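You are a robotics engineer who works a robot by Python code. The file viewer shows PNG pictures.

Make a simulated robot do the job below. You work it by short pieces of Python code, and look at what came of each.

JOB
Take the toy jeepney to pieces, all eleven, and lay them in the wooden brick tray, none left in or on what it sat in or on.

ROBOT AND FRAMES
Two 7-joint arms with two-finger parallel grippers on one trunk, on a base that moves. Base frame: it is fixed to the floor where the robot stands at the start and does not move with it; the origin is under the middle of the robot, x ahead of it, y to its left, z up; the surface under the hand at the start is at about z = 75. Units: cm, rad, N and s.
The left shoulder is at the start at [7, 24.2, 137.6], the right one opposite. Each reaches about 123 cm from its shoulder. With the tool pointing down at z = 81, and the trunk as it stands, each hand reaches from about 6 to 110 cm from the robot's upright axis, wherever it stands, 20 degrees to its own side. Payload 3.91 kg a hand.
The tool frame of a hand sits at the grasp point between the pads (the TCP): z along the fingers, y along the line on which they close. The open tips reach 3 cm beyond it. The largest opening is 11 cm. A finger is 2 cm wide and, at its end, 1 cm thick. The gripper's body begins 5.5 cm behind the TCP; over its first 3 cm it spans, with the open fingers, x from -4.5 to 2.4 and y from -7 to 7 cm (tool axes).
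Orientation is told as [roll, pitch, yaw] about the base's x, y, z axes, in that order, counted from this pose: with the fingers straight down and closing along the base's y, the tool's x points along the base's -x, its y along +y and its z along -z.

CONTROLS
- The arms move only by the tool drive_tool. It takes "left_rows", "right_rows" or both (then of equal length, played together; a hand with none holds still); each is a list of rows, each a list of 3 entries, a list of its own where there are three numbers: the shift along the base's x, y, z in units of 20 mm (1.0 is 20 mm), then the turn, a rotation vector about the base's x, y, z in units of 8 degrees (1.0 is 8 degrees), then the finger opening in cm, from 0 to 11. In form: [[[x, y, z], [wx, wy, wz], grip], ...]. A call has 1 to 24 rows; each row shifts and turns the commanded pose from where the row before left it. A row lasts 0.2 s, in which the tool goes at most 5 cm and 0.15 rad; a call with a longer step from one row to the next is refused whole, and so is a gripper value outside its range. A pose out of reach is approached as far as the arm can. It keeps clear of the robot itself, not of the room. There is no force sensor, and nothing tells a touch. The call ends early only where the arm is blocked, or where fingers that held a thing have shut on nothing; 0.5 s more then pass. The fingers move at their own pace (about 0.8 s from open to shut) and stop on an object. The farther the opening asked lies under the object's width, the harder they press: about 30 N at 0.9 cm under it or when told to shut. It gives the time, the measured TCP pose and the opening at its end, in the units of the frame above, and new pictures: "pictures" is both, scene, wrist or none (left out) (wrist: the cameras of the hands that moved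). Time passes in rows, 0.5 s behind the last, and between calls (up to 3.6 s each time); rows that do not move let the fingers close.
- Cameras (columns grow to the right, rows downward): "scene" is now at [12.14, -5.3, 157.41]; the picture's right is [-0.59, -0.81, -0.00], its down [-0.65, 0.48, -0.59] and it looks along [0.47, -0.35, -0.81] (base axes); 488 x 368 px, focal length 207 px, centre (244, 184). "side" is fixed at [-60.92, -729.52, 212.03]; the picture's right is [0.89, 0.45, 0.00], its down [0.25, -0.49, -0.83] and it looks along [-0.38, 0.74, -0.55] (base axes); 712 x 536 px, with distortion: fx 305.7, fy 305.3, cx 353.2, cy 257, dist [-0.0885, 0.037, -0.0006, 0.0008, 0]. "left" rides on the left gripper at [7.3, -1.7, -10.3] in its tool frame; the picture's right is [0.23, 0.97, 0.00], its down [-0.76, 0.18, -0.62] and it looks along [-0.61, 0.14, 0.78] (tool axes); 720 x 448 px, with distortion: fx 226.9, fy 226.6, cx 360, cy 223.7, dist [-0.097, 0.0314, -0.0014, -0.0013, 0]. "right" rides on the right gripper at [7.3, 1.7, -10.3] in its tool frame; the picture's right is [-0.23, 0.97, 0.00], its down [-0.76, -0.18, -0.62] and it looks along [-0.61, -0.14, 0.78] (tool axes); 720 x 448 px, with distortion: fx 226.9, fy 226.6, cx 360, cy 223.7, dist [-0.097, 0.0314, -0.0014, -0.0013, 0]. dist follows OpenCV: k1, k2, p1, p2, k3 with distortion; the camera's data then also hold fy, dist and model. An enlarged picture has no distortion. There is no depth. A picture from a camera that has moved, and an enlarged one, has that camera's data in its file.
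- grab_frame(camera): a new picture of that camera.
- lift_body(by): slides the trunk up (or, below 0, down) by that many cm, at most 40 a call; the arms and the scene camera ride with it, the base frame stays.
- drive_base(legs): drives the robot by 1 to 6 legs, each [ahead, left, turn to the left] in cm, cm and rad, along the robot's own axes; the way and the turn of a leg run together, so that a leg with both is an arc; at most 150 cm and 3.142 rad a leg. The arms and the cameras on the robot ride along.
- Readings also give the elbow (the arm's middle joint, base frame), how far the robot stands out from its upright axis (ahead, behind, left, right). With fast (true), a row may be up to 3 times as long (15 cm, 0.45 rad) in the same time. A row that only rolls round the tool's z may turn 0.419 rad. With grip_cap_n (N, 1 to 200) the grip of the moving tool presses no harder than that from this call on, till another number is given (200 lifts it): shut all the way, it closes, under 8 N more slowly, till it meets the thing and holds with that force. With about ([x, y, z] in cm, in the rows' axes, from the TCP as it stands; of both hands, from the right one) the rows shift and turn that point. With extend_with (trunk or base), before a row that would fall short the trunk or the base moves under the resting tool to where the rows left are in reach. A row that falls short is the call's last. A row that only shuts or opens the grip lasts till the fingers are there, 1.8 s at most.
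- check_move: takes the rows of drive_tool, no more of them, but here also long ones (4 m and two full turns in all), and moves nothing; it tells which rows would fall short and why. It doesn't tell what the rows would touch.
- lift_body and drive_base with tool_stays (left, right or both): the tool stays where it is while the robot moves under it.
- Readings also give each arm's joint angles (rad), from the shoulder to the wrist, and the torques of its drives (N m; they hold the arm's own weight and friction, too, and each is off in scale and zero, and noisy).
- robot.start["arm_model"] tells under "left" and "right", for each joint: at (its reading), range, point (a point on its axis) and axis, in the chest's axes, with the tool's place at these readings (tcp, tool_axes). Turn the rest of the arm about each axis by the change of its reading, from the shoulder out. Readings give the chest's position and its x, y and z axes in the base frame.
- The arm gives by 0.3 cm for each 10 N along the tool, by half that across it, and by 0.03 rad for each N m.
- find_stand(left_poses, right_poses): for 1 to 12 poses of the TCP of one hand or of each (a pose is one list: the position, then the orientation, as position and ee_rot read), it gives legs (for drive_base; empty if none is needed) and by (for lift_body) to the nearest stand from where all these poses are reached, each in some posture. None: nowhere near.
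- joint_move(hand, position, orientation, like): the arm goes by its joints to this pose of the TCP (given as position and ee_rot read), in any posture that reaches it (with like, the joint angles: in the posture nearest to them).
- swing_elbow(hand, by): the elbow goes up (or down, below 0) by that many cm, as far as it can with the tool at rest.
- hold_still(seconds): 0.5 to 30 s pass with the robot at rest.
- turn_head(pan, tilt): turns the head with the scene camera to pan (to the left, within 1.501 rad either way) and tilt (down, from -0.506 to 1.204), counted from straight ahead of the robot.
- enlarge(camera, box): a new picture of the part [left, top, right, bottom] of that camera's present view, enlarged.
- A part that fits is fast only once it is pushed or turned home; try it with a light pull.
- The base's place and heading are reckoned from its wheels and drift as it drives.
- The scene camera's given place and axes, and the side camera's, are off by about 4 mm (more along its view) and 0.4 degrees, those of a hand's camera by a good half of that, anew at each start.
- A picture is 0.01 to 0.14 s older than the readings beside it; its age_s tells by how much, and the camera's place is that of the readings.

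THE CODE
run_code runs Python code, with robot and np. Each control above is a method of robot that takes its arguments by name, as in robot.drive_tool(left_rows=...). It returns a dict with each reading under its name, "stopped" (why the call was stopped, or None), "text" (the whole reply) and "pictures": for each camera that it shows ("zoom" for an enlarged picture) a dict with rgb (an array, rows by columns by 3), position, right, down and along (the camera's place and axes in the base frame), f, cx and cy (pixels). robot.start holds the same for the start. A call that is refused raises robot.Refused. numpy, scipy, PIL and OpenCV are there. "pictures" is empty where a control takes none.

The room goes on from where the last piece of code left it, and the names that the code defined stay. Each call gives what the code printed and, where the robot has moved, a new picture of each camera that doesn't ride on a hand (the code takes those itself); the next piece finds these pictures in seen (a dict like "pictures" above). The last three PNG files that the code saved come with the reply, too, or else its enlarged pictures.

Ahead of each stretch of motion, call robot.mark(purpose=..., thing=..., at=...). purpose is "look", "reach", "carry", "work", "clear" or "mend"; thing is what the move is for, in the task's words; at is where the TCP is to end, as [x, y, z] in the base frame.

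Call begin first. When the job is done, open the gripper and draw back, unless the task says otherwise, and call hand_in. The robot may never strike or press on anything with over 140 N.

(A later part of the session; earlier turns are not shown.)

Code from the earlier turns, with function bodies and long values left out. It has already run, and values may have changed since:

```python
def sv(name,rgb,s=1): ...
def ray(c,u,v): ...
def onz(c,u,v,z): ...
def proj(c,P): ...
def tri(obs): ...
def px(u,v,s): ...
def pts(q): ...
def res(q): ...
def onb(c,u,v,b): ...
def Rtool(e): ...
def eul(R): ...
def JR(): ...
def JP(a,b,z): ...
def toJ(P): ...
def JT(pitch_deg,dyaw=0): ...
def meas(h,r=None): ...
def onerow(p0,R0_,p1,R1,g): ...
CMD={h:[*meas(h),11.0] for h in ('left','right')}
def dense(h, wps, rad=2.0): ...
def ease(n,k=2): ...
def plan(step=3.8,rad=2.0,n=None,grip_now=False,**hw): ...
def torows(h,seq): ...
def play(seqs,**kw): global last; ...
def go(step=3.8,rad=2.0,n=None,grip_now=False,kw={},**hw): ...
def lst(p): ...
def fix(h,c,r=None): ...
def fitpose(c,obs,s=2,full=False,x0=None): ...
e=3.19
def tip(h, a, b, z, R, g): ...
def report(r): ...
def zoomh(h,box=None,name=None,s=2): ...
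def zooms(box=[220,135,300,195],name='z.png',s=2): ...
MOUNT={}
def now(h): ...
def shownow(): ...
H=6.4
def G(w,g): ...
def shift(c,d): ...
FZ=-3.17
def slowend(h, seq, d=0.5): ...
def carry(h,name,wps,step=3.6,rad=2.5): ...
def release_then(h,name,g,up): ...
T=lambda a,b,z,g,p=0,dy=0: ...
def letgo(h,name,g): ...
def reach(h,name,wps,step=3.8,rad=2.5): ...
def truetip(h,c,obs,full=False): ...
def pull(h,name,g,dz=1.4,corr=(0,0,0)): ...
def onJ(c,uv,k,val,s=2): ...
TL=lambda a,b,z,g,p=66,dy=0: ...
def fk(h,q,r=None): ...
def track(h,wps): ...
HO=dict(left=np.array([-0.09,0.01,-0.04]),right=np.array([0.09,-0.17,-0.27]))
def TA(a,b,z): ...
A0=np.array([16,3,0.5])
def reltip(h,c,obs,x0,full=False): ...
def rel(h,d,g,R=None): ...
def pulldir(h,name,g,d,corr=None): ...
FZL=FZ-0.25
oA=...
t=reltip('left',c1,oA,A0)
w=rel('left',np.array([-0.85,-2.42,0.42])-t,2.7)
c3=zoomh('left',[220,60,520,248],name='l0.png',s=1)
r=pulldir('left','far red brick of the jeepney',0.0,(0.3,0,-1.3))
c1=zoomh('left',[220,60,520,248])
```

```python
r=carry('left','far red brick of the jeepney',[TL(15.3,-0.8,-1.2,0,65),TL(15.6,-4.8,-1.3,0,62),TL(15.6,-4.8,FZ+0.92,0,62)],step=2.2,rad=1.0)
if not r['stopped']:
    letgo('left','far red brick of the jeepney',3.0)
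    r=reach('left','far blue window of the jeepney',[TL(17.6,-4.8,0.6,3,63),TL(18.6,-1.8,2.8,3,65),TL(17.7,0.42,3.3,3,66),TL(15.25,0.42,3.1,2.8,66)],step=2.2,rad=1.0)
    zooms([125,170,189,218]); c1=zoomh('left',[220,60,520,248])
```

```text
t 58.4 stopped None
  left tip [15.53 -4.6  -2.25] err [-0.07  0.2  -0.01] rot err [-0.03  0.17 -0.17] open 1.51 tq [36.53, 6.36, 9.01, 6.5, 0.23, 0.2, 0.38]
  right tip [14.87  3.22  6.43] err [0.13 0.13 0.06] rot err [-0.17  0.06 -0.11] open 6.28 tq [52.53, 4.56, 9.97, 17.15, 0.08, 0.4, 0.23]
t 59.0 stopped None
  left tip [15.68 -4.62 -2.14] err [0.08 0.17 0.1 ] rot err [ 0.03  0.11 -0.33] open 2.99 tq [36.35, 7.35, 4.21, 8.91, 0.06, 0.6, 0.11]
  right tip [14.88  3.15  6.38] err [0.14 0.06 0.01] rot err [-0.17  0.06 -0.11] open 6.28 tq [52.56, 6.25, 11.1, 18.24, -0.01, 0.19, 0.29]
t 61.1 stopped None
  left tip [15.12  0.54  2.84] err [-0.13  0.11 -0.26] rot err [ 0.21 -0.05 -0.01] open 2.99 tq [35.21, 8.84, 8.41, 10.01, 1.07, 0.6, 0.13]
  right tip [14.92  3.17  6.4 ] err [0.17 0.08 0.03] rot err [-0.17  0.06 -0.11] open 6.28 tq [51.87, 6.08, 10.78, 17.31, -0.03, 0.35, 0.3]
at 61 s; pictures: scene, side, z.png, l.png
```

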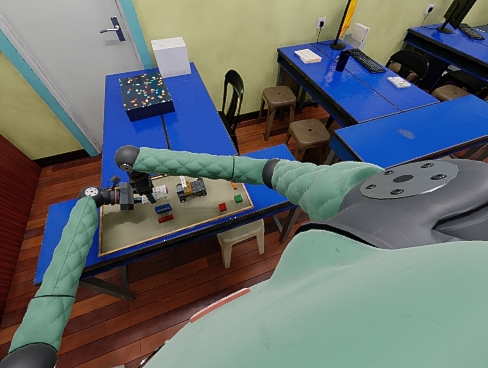

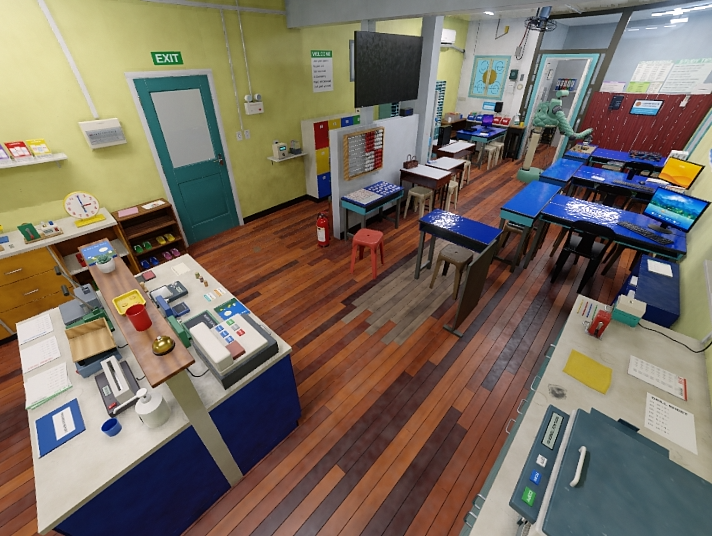

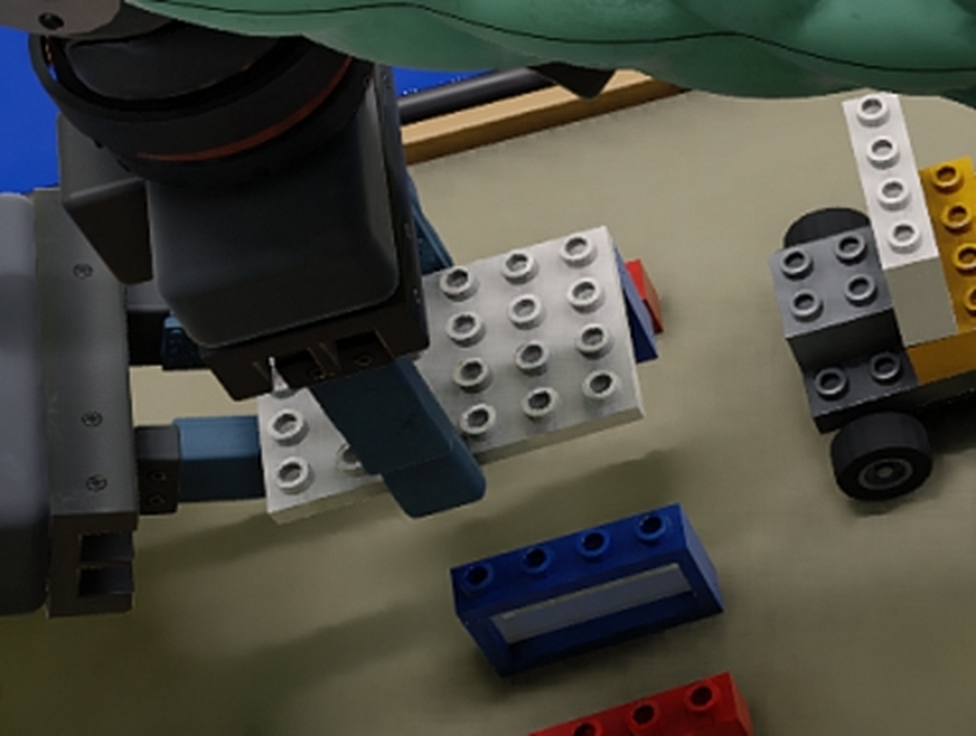

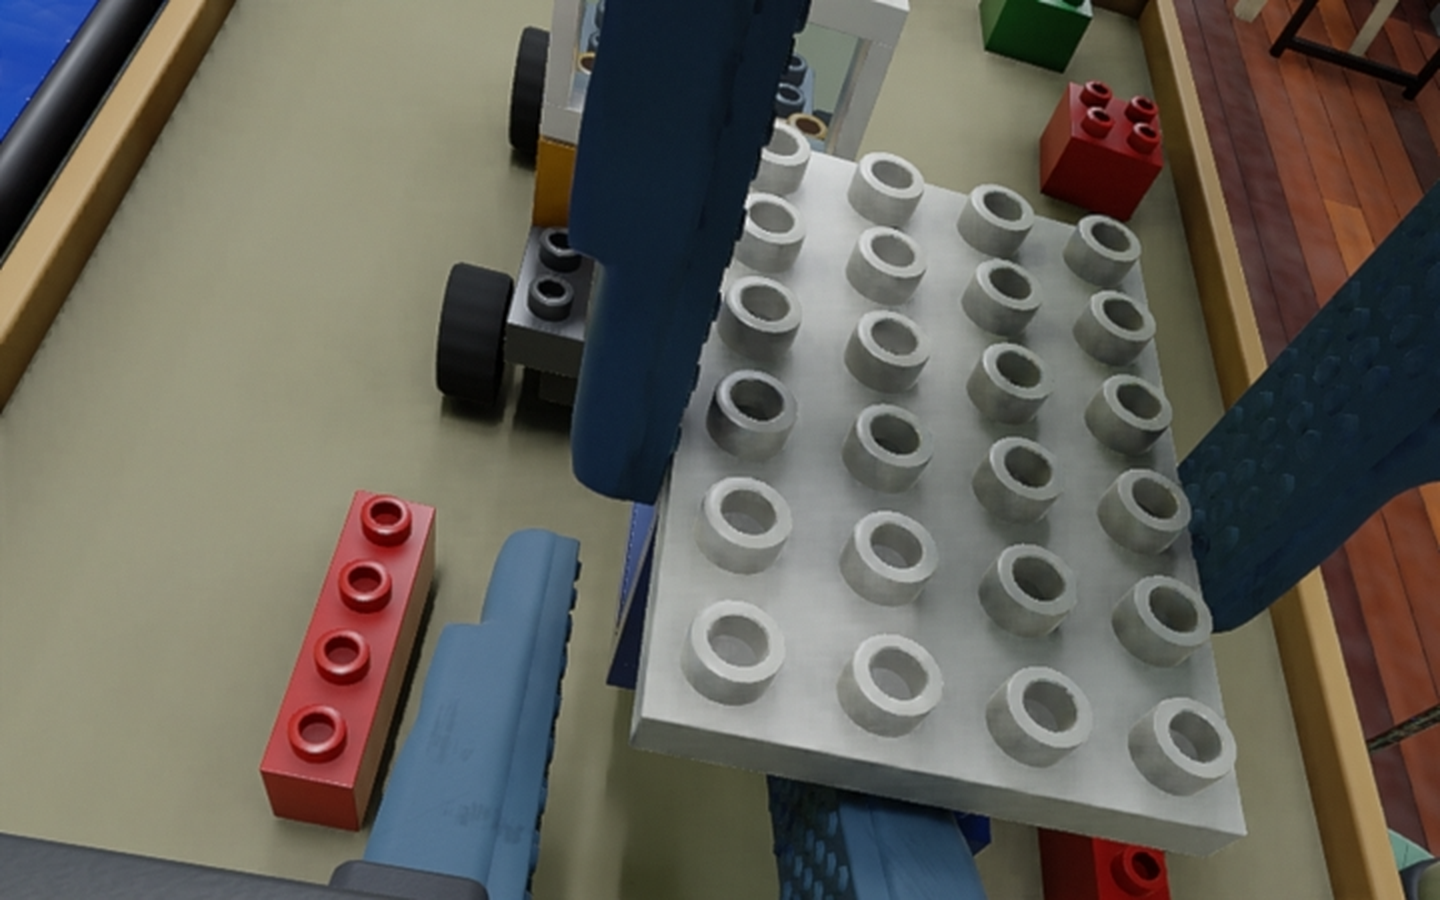

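```python
t=reltip('left',c1,[((0,-e,1.92),(607,683)),((e,-e,H),(641,716)),((e,e,H),(1248,835)),((e,-e,5.76),(630,746)),((e,e,5.76),(1202,857))],A0)
if abs(t[1]+2.4)<0.15:
    r=pulldir('left','far blue window of the jeepney',0.0,(0.0,0,-1.7))
    zs=zooms([135,175,187,214]); c1=zoomh('left',[220,60,520,248]); c2=zoomh('right',[240,50,440,175])
```

```text
dJ [15.916  2.878  0.406 -0.165] rms 0.61
  rel tip [-0.823 -2.449  2.588]
t 63.1 stopped None
  left tip [15.09  0.42  1.91] err [-0.14 -0.    0.45] rot err [-0.29  1.15 -0.17] open 1.52 tq [27.45, 13.77, 4.44, 1.09, -2.62, 1.3, 0.3]
  right tip [14.94  3.14  5.69] err [ 0.17  0.01 -0.68] rot err [ 0.52 -0.4  -0.16] open 6.3 tq [63.38, 3.64, 15.47, 27.18, 0.24, -0.85, 0.2]
at 63 s; pictures: scene, side, z.png, l.png, r.png
```

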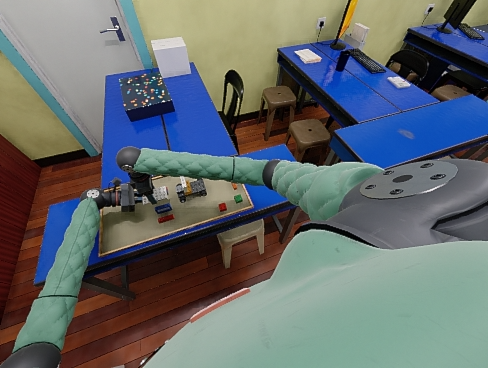

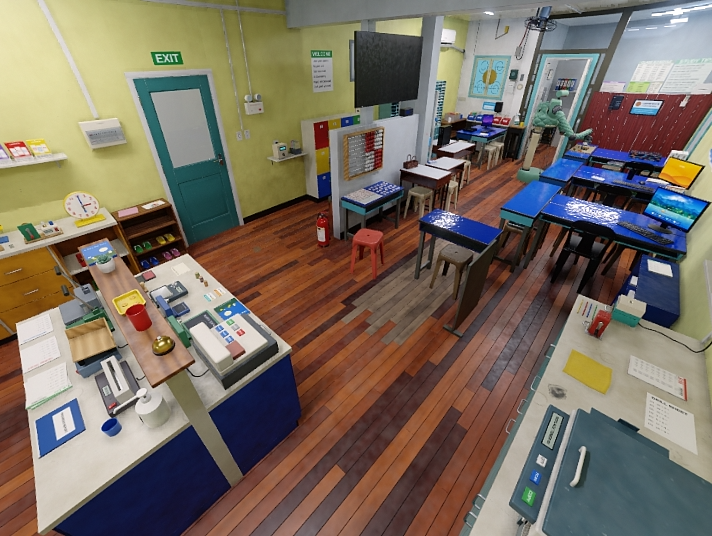

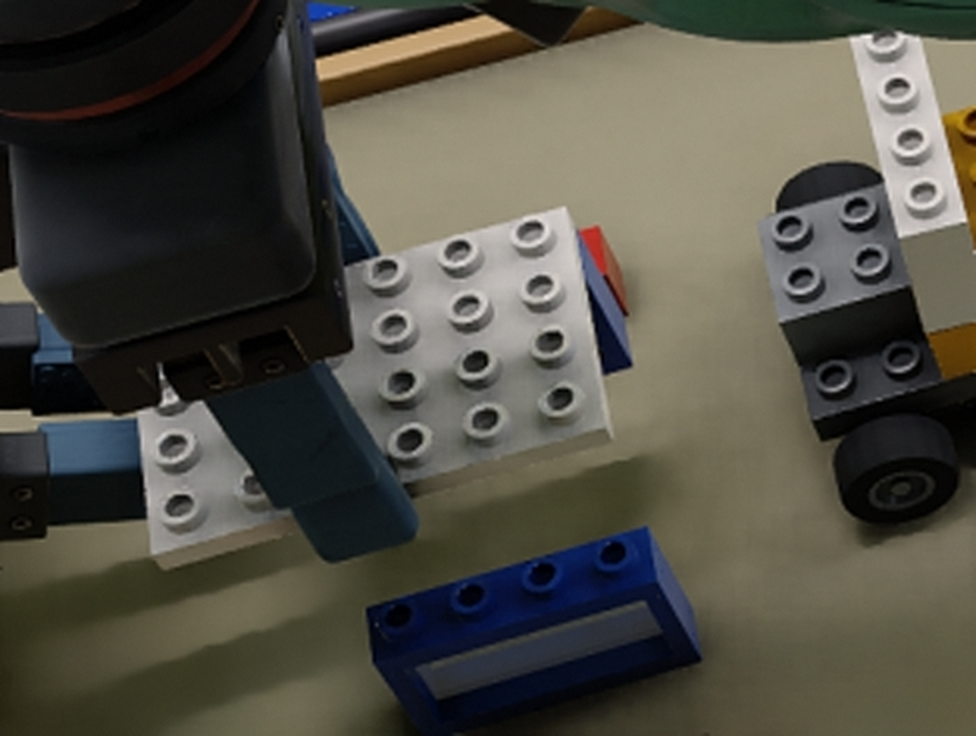

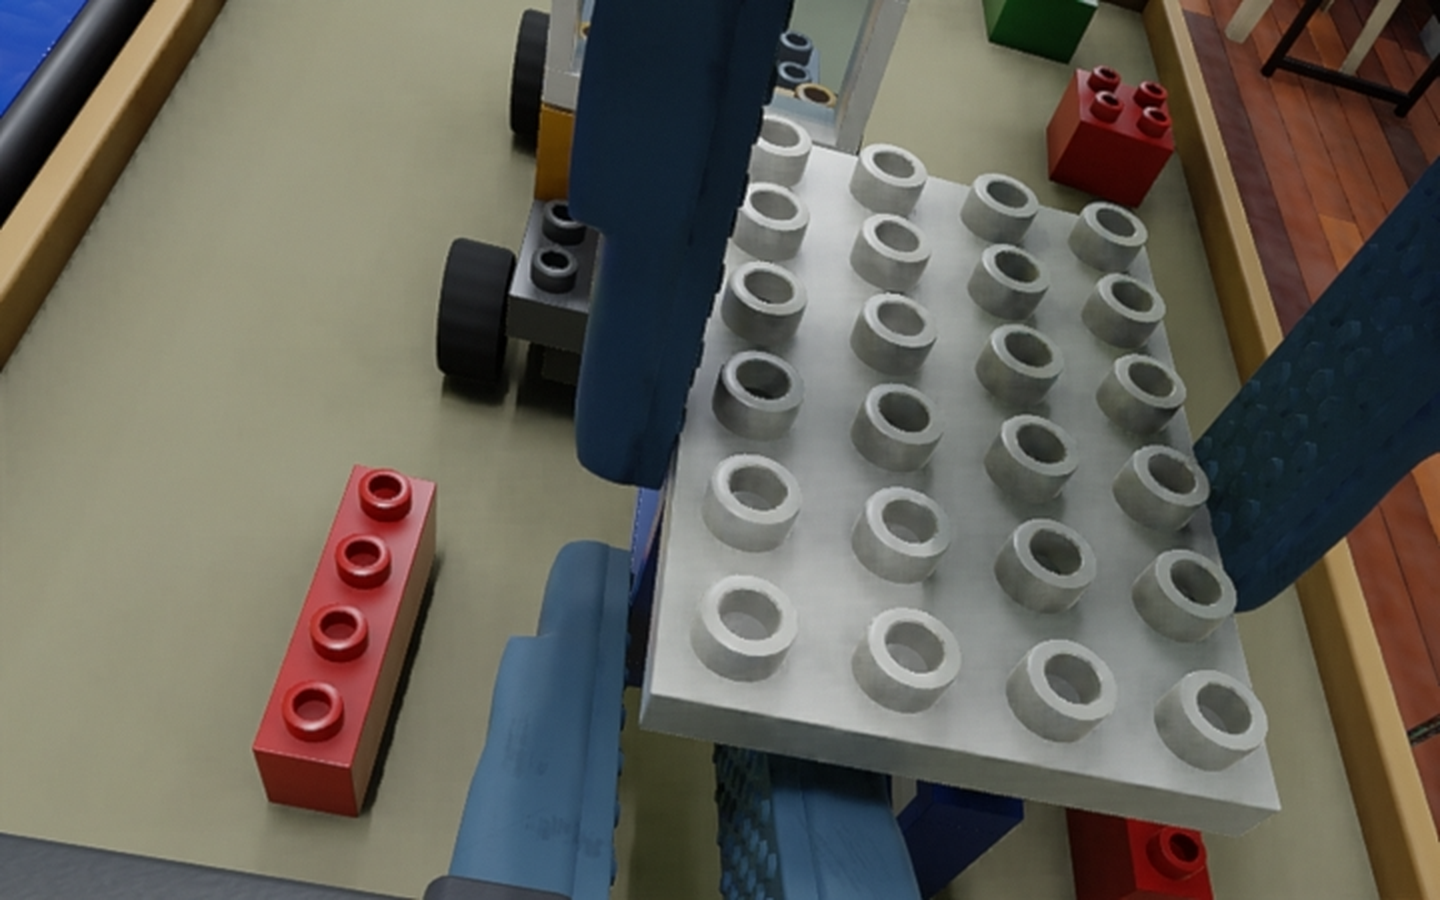

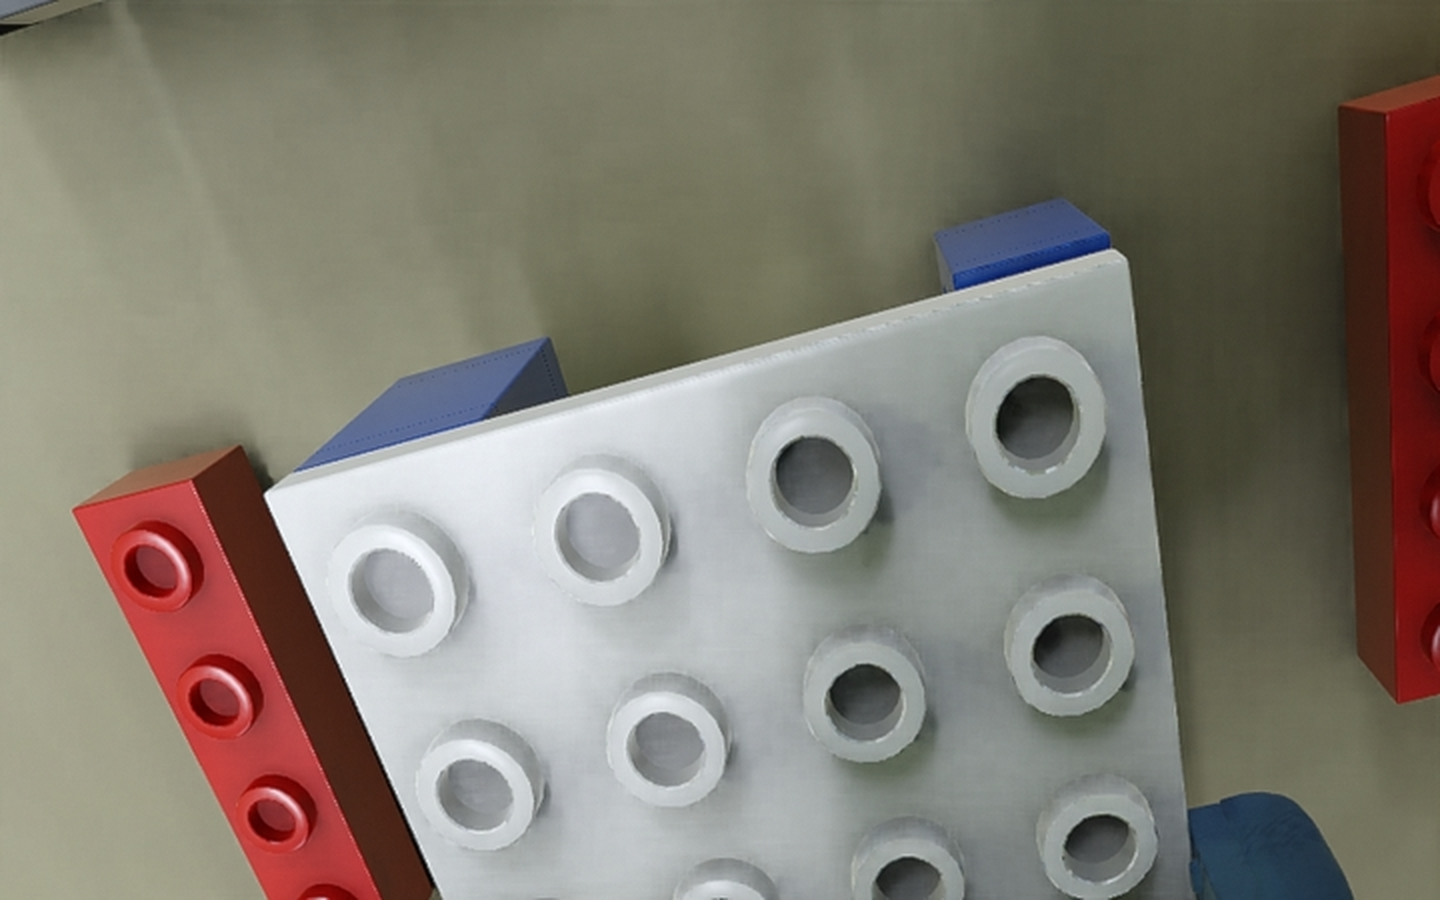

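```python
w=rel('left',(0.2,0,-0.9),0.0)
robot.mark(purpose='work',thing='pull off the far blue window of the jeepney',at=lst(w[0]))
r=go(step=0.3,left=[w])
zs=zooms([135,175,187,214]); c1=zoomh('left',[220,60,520,248]); c2=zoomh('right',[240,50,440,175])
```

```text
t 64.5 stopped None
  left tip [15.35  0.68  0.38] err [-0.1   0.25 -0.13] rot err [ 0.05  0.12 -0.1 ] open 1.52 tq [37.29, 8.18, 7.51, 8.34, 0.98, 0.72, 0.13]
  right tip [14.86  3.19  6.39] err [0.11 0.09 0.02] rot err [-0.   -0.06 -0.05] open 6.31 tq [52.31, 5.43, 10.93, 17.59, -0.05, 0.31, 0.27]
at 65 s; pictures: scene, side, z.png, l.png, r.png
```

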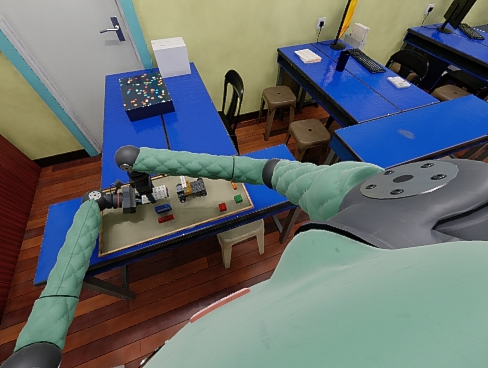

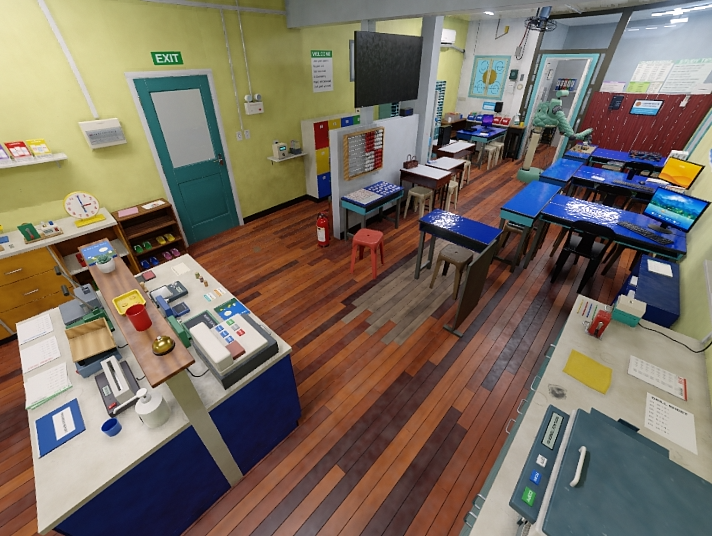

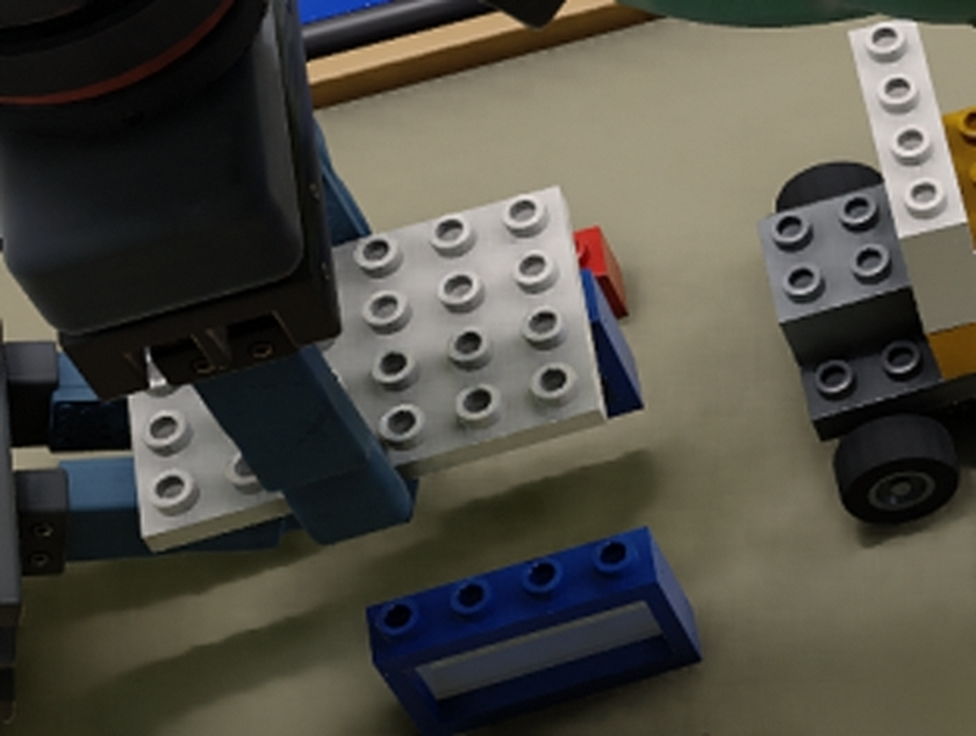

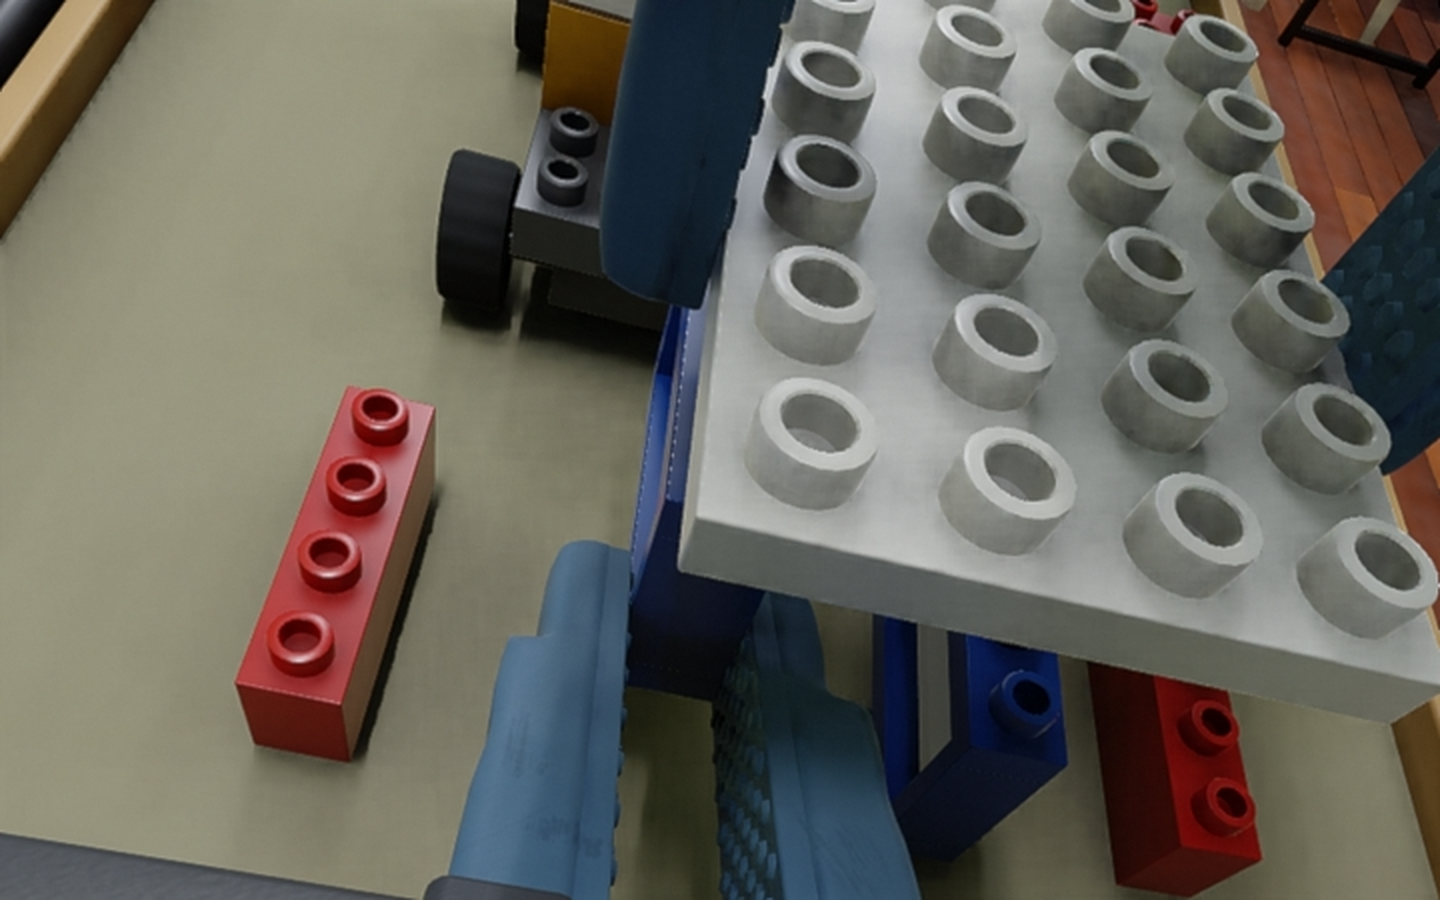

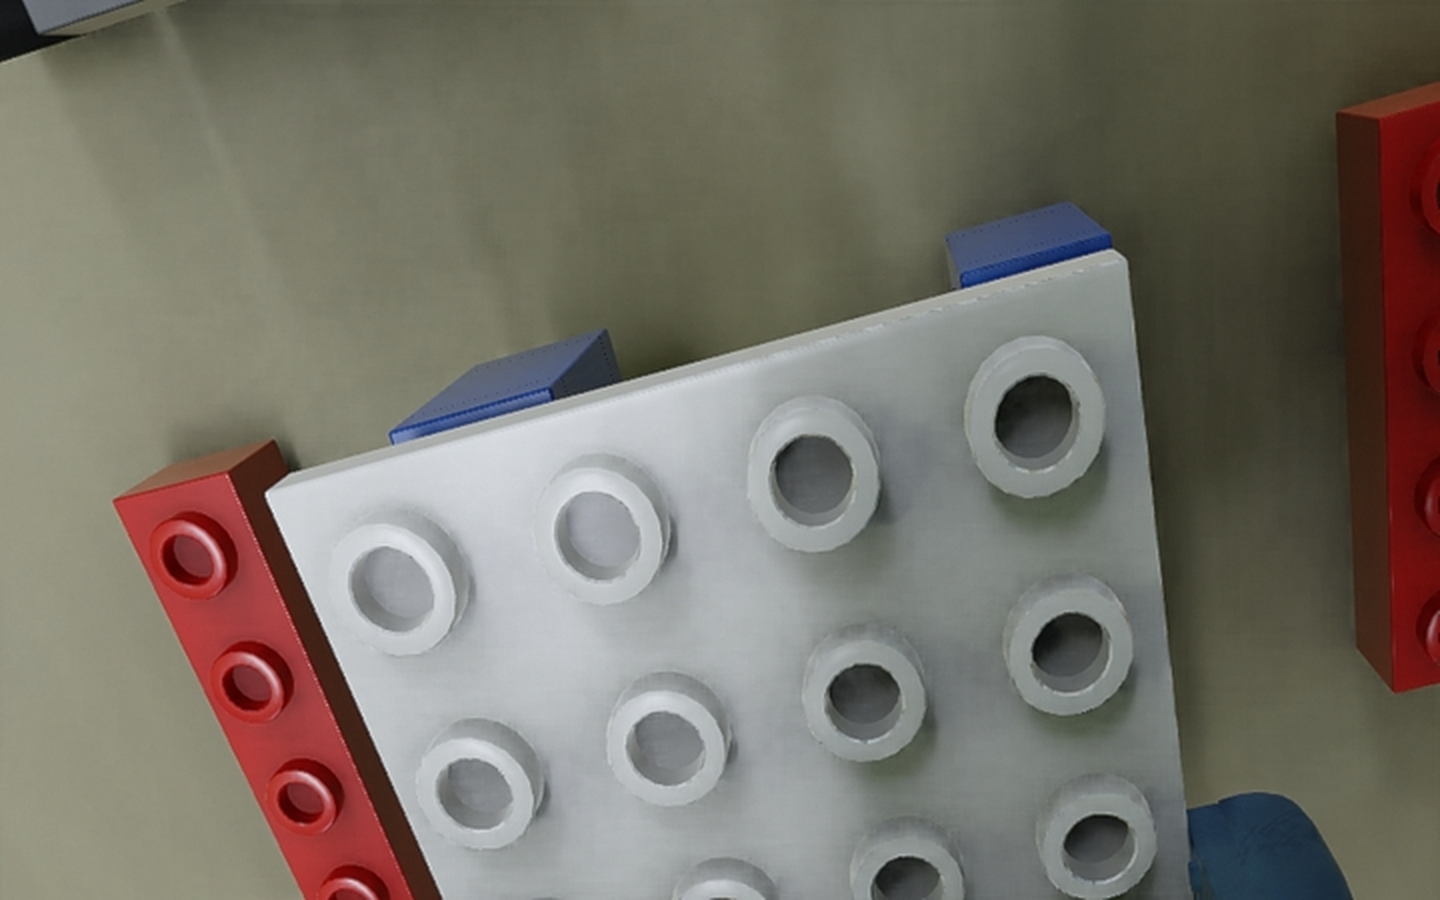

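```python
r=carry('left','far blue window of the jeepney',[TL(15.6,0.5,FZ+1.02,0,65)],step=1.2)
if not r['stopped']:
    letgo('left','far blue window of the jeepney',3.0)
    sq=plan(step=3.6,rad=2.5,right=[T(11,1.5,10,5.2),T(-8,-5,10,5.2),T(-16,-6.5,3,5.2),T(-16,-6.5,FZ+0.3,5.2)])
    sq['right']=slowend('right',sq['right']); n=len(sq['right'])
    sq['left']=plan(n=n,rad=1.5,left=[TL(19.5,0.5,-0.2,3,65),TL(20,0.5,5,4,58),TL(14,0,9.5,8,40),TL(5,0,10,8,20)])['left']
    for l,r_ in zip(sq['left'],sq['right']): print((toJ(l[0]+3*l[1][:,2])-HO['left']).round(1),'cam',toJ(l[0]+l[1]@MOUNT['left'][0]).round(1),round(l[2],1),(toJ(r_[0]+3*r_[1][:,2])-HO['right']).round(1))
    print(robot.check_move(left_rows=torows('left',sq['left']),right_rows=torows('right',sq['right']))['text'])
    track('left',sq['left'][::3]); track('right',sq['right'][::4]+[sq['right'][-1],T(-4,0,5,8,-40),T(1.15,0,-0.2,8,-40)])
    c1=zoomh('left',[220,60,520,248],s=1)
```

```text
t 65.6 stopped None
  left tip [15.38  0.5  -2.21] err [-0.22  0.01 -0.07] rot err [-0.26  0.2  -0.05] open 1.52 tq [39.05, 7.47, 8.62, 11.64, 0.92, 0.83, 0.35]
  right tip [14.87  3.19  6.39] err [0.12 0.09 0.02] rot err [-0.   -0.06 -0.05] open 6.31 tq [52.83, 5.69, 10.45, 17.43, -0.12, 0.44, 0.2]
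t 66.4 stopped None
  left tip [15.43  0.55 -2.2 ] err [-0.18  0.04 -0.05] rot err [ 0.27 -0.08 -0.16] open 3.0 tq [36.7, 7.71, 6.81, 11.2, 1.13, 0.45, 0.31]
  right tip [14.86  3.19  6.39] err [0.11 0.09 0.02] rot err [-0.   -0.06 -0.05] open 6.31 tq [53.29, 5.71, 11.04, 17.47, 0.01, 0.35, 0.16]
[16.3  0.5 -1.8] cam [25.  -1.1 10.3] 3.0 [13.9  2.8  7.1]
[17.6  0.5 -1.1] cam [26.4 -1.1 11. ] 3.0 [12.3  2.1  8.7]
[19.3  0.5  0.2] cam [28.  -1.1 12.3] 3.0 [9.5 1.  9.9]
[19.7  0.5  2.2] cam [27.8 -1.1 14.8] 3.5 [ 6.2 -0.1 10. ]
[19.8  0.5  4.3] cam [27.3 -1.1 17.3] 3.9 [ 2.9 -1.3 10. ]
[19.   0.4  5.7] cam [25.5 -1.2 19.2] 4.7 [-0.5 -2.4 10. ]
[17.5  0.3  6.8] cam [23.  -1.3 20.8] 5.6 [-3.8 -3.6 10. ]
[16.1  0.2  7.9] cam [20.4 -1.5 22.2] 6.6 [-7.  -4.6  9.8]
[14.6  0.1  9. ] cam [17.9 -1.6 23.6] 7.6 [-9.9 -5.4  8.3]
[12.9  0.   9.5] cam [15.  -1.6 24.4] 8.0 [-12.5  -5.8   6. ]
[10.9 -0.   9.6] cam [11.9 -1.6 24.6] 8.0 [-15.   -6.3   3.7]
[8.9 0.  9.7] cam [ 8.8 -1.6 24.8] 8.0 [-16.   -6.5   0.6]
[ 7.  -0.   9.9] cam [ 5.7 -1.6 24.8] 8.0 [-16.   -6.5  -1.7]
[ 5.7 -0.  10. ] cam [ 3.6 -1.6 24.8] 8.0 [-16.   -6.5  -2.5]
[ 5.  0. 10.] cam [ 2.6 -1.6 24.8] 8.0 [-16.   -6.5  -2.9]
every row is in reach
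  q [ 0.51  0.3  -0.68  1.22  1.67 -1.35  1.59] elbow [28.3  7.3 93.2] to door 19.1
  q [ 0.54  0.37 -0.67  1.31  1.66 -1.37  1.67] elbow [28.9 10.5 94.7] to door 15.9
  q [ 0.6   0.39 -0.74  1.46  1.49 -1.38  1.89] elbow [31.  11.7 96.7] to door 14.6
  q [ 0.68  0.36 -0.85  1.55  1.28 -1.43  2.11] elbow [34.3  9.8 98.6] to door 16.9
  q [ 0.75  0.28 -0.98  1.58  1.09 -1.52  2.29] elbow [ 37.7   5.3 100.2] to door 22.1
  q [ 0.71  0.41 -0.98  1.7   0.81 -1.76 -0.33] elbow [ 34.5 -73.9 100.6] to door 100.2
  q [ 0.7   0.58 -0.9   1.77  0.9  -1.76 -0.43] elbow [ 31.6 -82.4 103.5] to door 108.7
  q [ 0.64  0.76 -0.84  1.75  0.96 -1.66 -0.59] elbow [ 26.5 -90.2 106.5] to door 116.6
  q [ 0.56  0.79 -0.85  1.61  0.93 -1.49 -0.7 ] elbow [ 23.  -91.4 105.2] to door 118.0
  q [ 0.55  0.78 -0.86  1.6   0.92 -1.47 -0.71] elbow [ 23.  -91.1 104.8] to door 117.7
  q [ 0.32  0.76 -0.58  1.79  1.31 -1.12 -0.84] elbow [ 15.3 -90.9 100.4] to door 118.3
  q [ 0.34  0.66 -0.64  1.7   1.23 -1.08 -0.85] elbow [ 17.  -86.6  97.3] to door 113.7
at 66 s; pictures: scene, side, l.png
```

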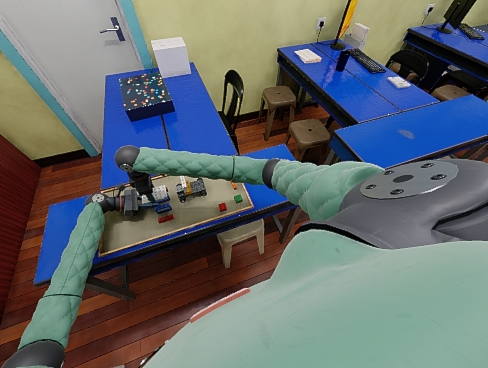

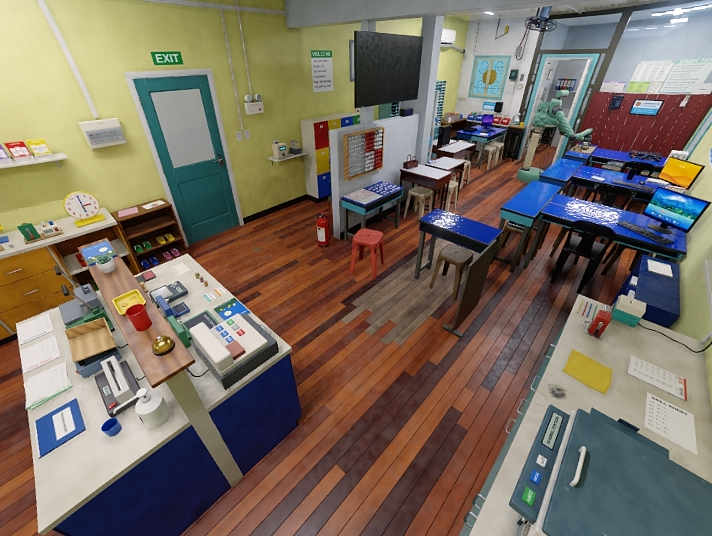

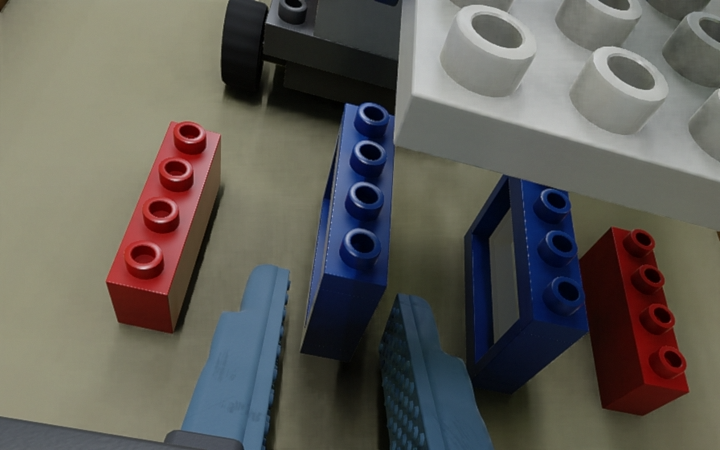

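```python
robot.mark(purpose='carry',thing='white roof plate of the jeepney; left hand to the windscreen',at=lst(sq['right'][-1][0]))
r=play(sq); print(r['left_elbow'],r['right_elbow'])
c1=zoomh('left',[230,60,510,235]); c2=zoomh('right',[160,20,580,282]); zs=zooms([140,150,260,240])
```

```text
t 70.6 stopped None
  left tip [ 4.82  0.09 10.09] err [-0.18  0.08  0.09] rot err [ 0.11 -0.06 -0.09] open 8.01 tq [41.46, 2.81, 12.22, 7.81, 0.42, 0.73, -0.02]
  right tip [-15.8   -6.66  -2.71] err [ 0.2  -0.16  0.16] rot err [ 0.11 -0.06 -0.05] open 6.31 tq [44.98, 24.36, 12.27, 13.69, -0.03, 0.46, 0.18]
[38.71, 4.58, 101.79] [22.84, -91.82, 104.64]
at 71 s; pictures: scene, side, l.png, r.png, z.png
```

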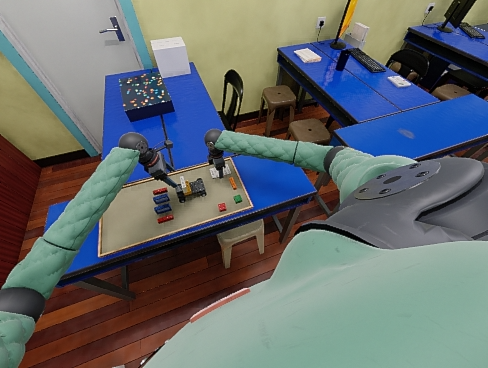

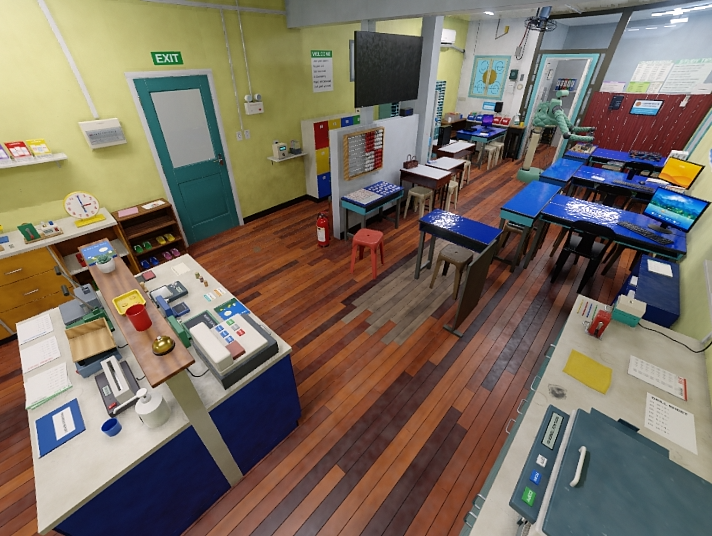

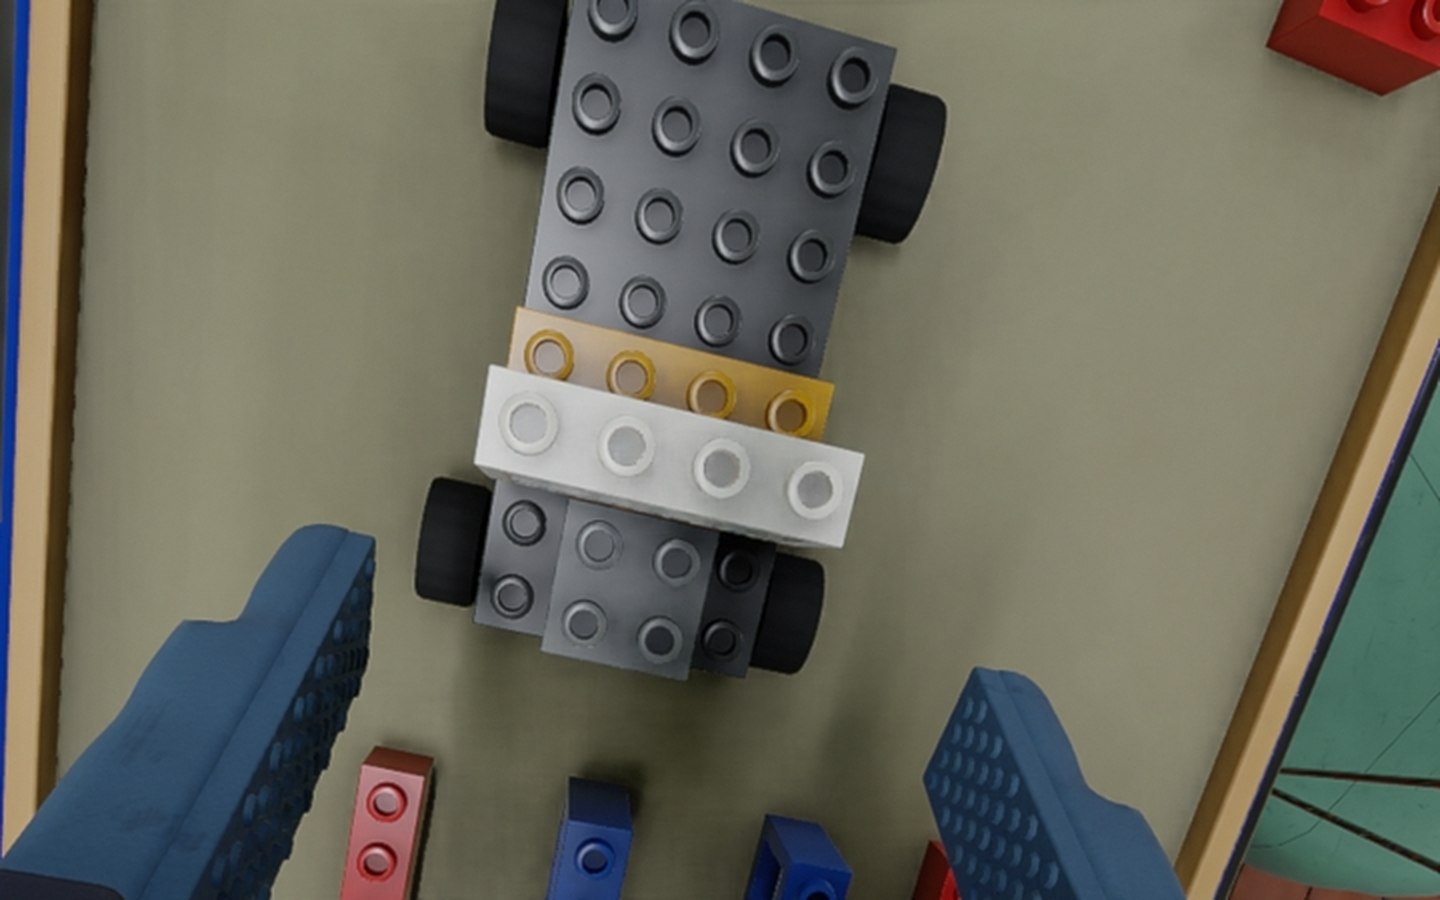

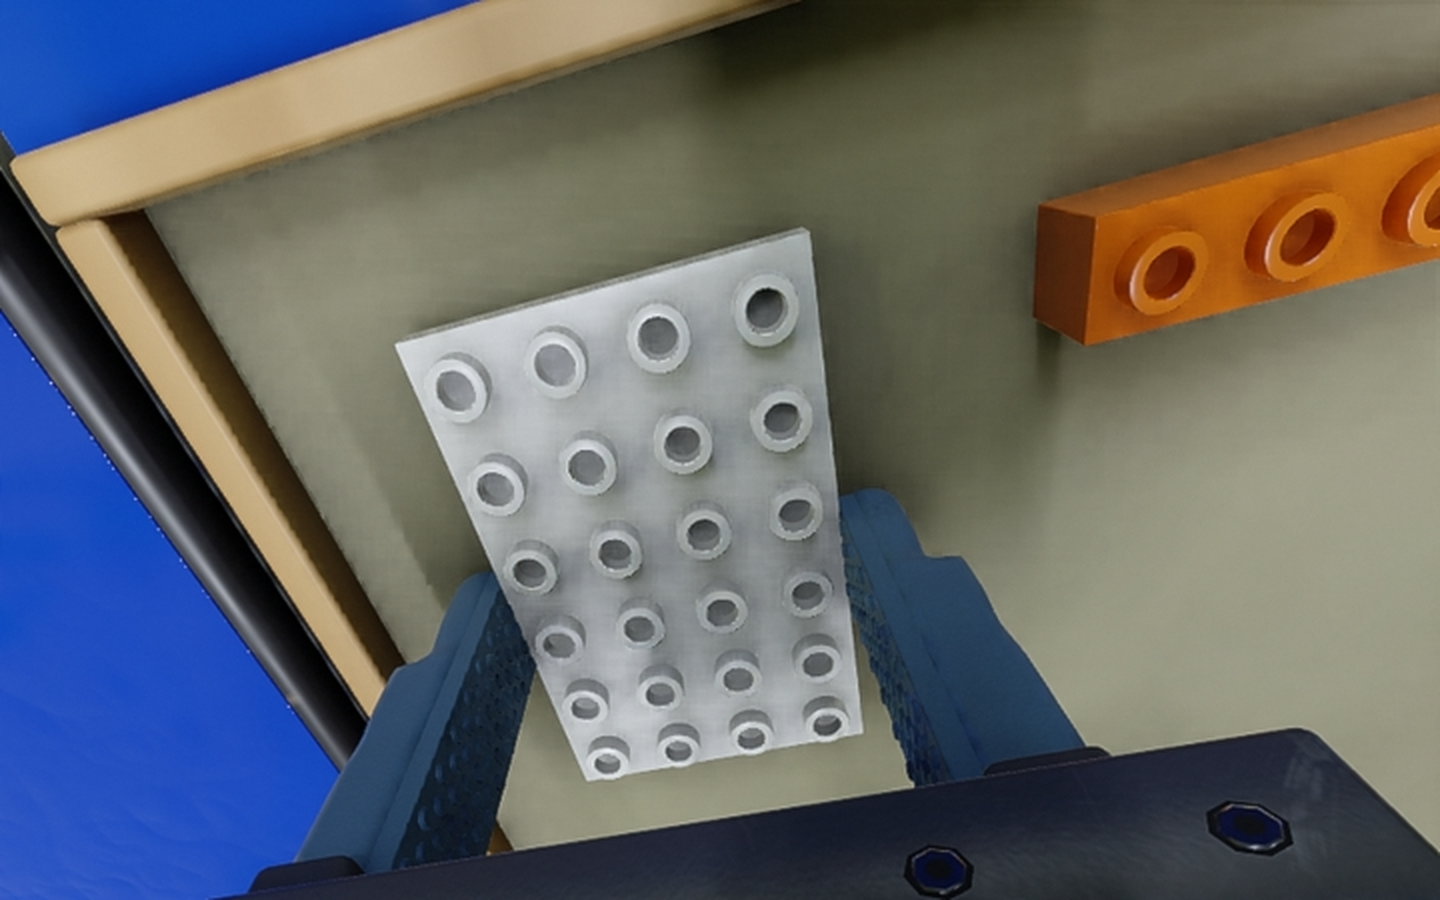

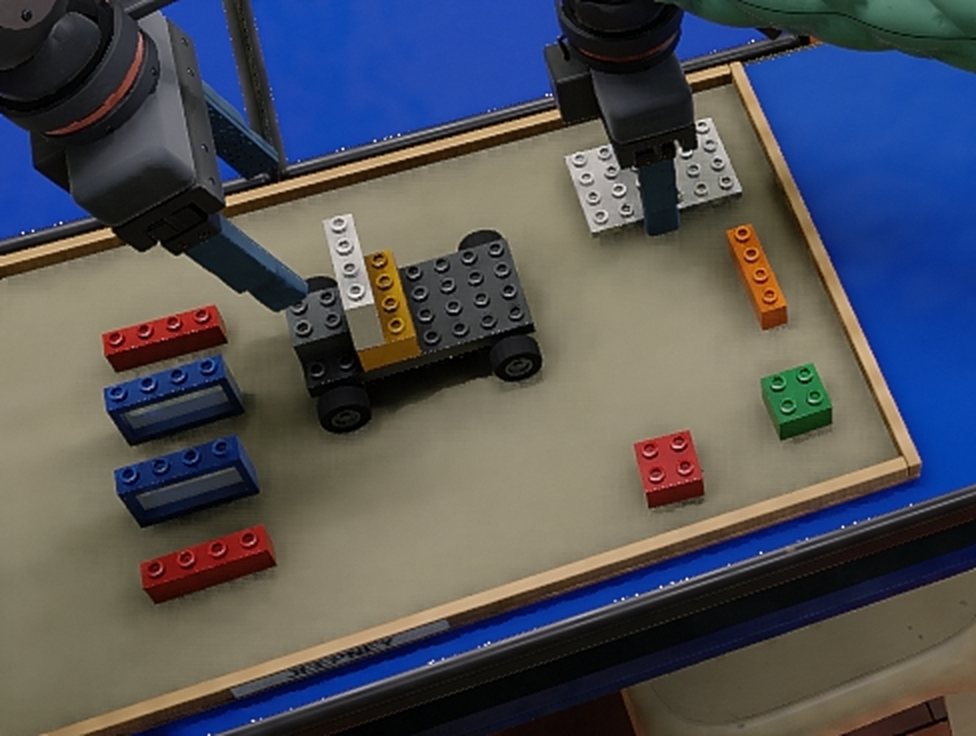

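```python
t=reltip('left',c1,[((-6.39,e,0),(897,49)),((6.39,-e,0),(473,624)),((6.39,e,0),(746,678)),((6.39,-1.59,1.92),(541,652)),((6.39,1.59,1.92),(688,682)),((e,-1.59,1.92),(569,499)),((e,1.59,1.92),(719,533))],[0,0,0])
reltip('left',c1,[((1.61,-e,5.76),(490,365)),((1.61,e,5.76),(865,456)),((e,e,5.76),(842,548)),((e,-e,5.76),(474,463))],[0,0,0])
w=rel('right',(0,0,-0.15),7.6); robot.mark(purpose='clear',thing='white roof plate of the jeepney',at=lst(w[0])); play(dict(right=[w]))
sq=plan(step=3.4,rad=2.0,right=[T(-16,-6.5,2.5,7.6),T(-11,-2.5,5.5,8,-18),T(-3.5,0,5.3,8,-38),T(1.05,0,-0.15,8,-40)])
sq['right']=slowend('right',sq['right']); n=len(sq['right'])
sq['left']=plan(n=n,left=[TL(1.85,-t[1],3.9,8,20)])['left']
ck=robot.check_move(left_rows=torows('left',sq['left']),right_rows=torows('right',sq['right']))['text']; print(n,ck)
if ck.startswith('every'):
    robot.mark(purpose='reach',thing='yellow brick and chassis (right hand), white windscreen (left hand)',at=lst(sq['right'][-1][0]))
    r=play(sq)
c1=zoomh('left',[230,60,510,235]); c2=zoomh('right',[210,60,510,248]); zs=zooms([155,160,225,212])
```

```text
dJ [-0.107  0.021 -0.068  0.13 ] rms 0.63
  rel tip [ 4.872  0.127 10.281]
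  dJ [-0.362  0.022 -0.05  -0.246] rms 0.57
  rel tip [ 5.127  0.159 10.263]
t 71.3 stopped None
  left tip [ 4.82  0.13 10.06] err [-0.18  0.13  0.06] rot err [ 0.11 -0.06 -0.09] open 8.01 tq [42.73, 1.07, 12.73, 7.07, 0.4, 0.95, 0.16]
  right tip [-15.8   -6.7   -2.84] err [ 0.2  -0.2   0.18] rot err [ 0.11 -0.06 -0.05] open 7.55 tq [43.72, 23.08, 10.18, 13.66, 0.03, 0.37, 0.2]
13 every row is in reach
t 74.3 stopped None
  left tip [1.8  0.3  4.08] err [-0.05  0.42  0.18] rot err [ 0.11 -0.06 -0.09] open 8.01 tq [41.92, -1.93, 11.5, 6.38, 0.4, 1.02, 0.27]
  right tip [ 1.05 -0.1  -0.15] err [-0.   -0.11 -0.01] rot err [ 0.09 -0.11 -0.04] open 7.88 tq [39.14, 21.4, 10.63, 18.16, 0.45, 0.82, 0.25]
at 74 s; pictures: scene, side, l.png, r.png, z.png
```

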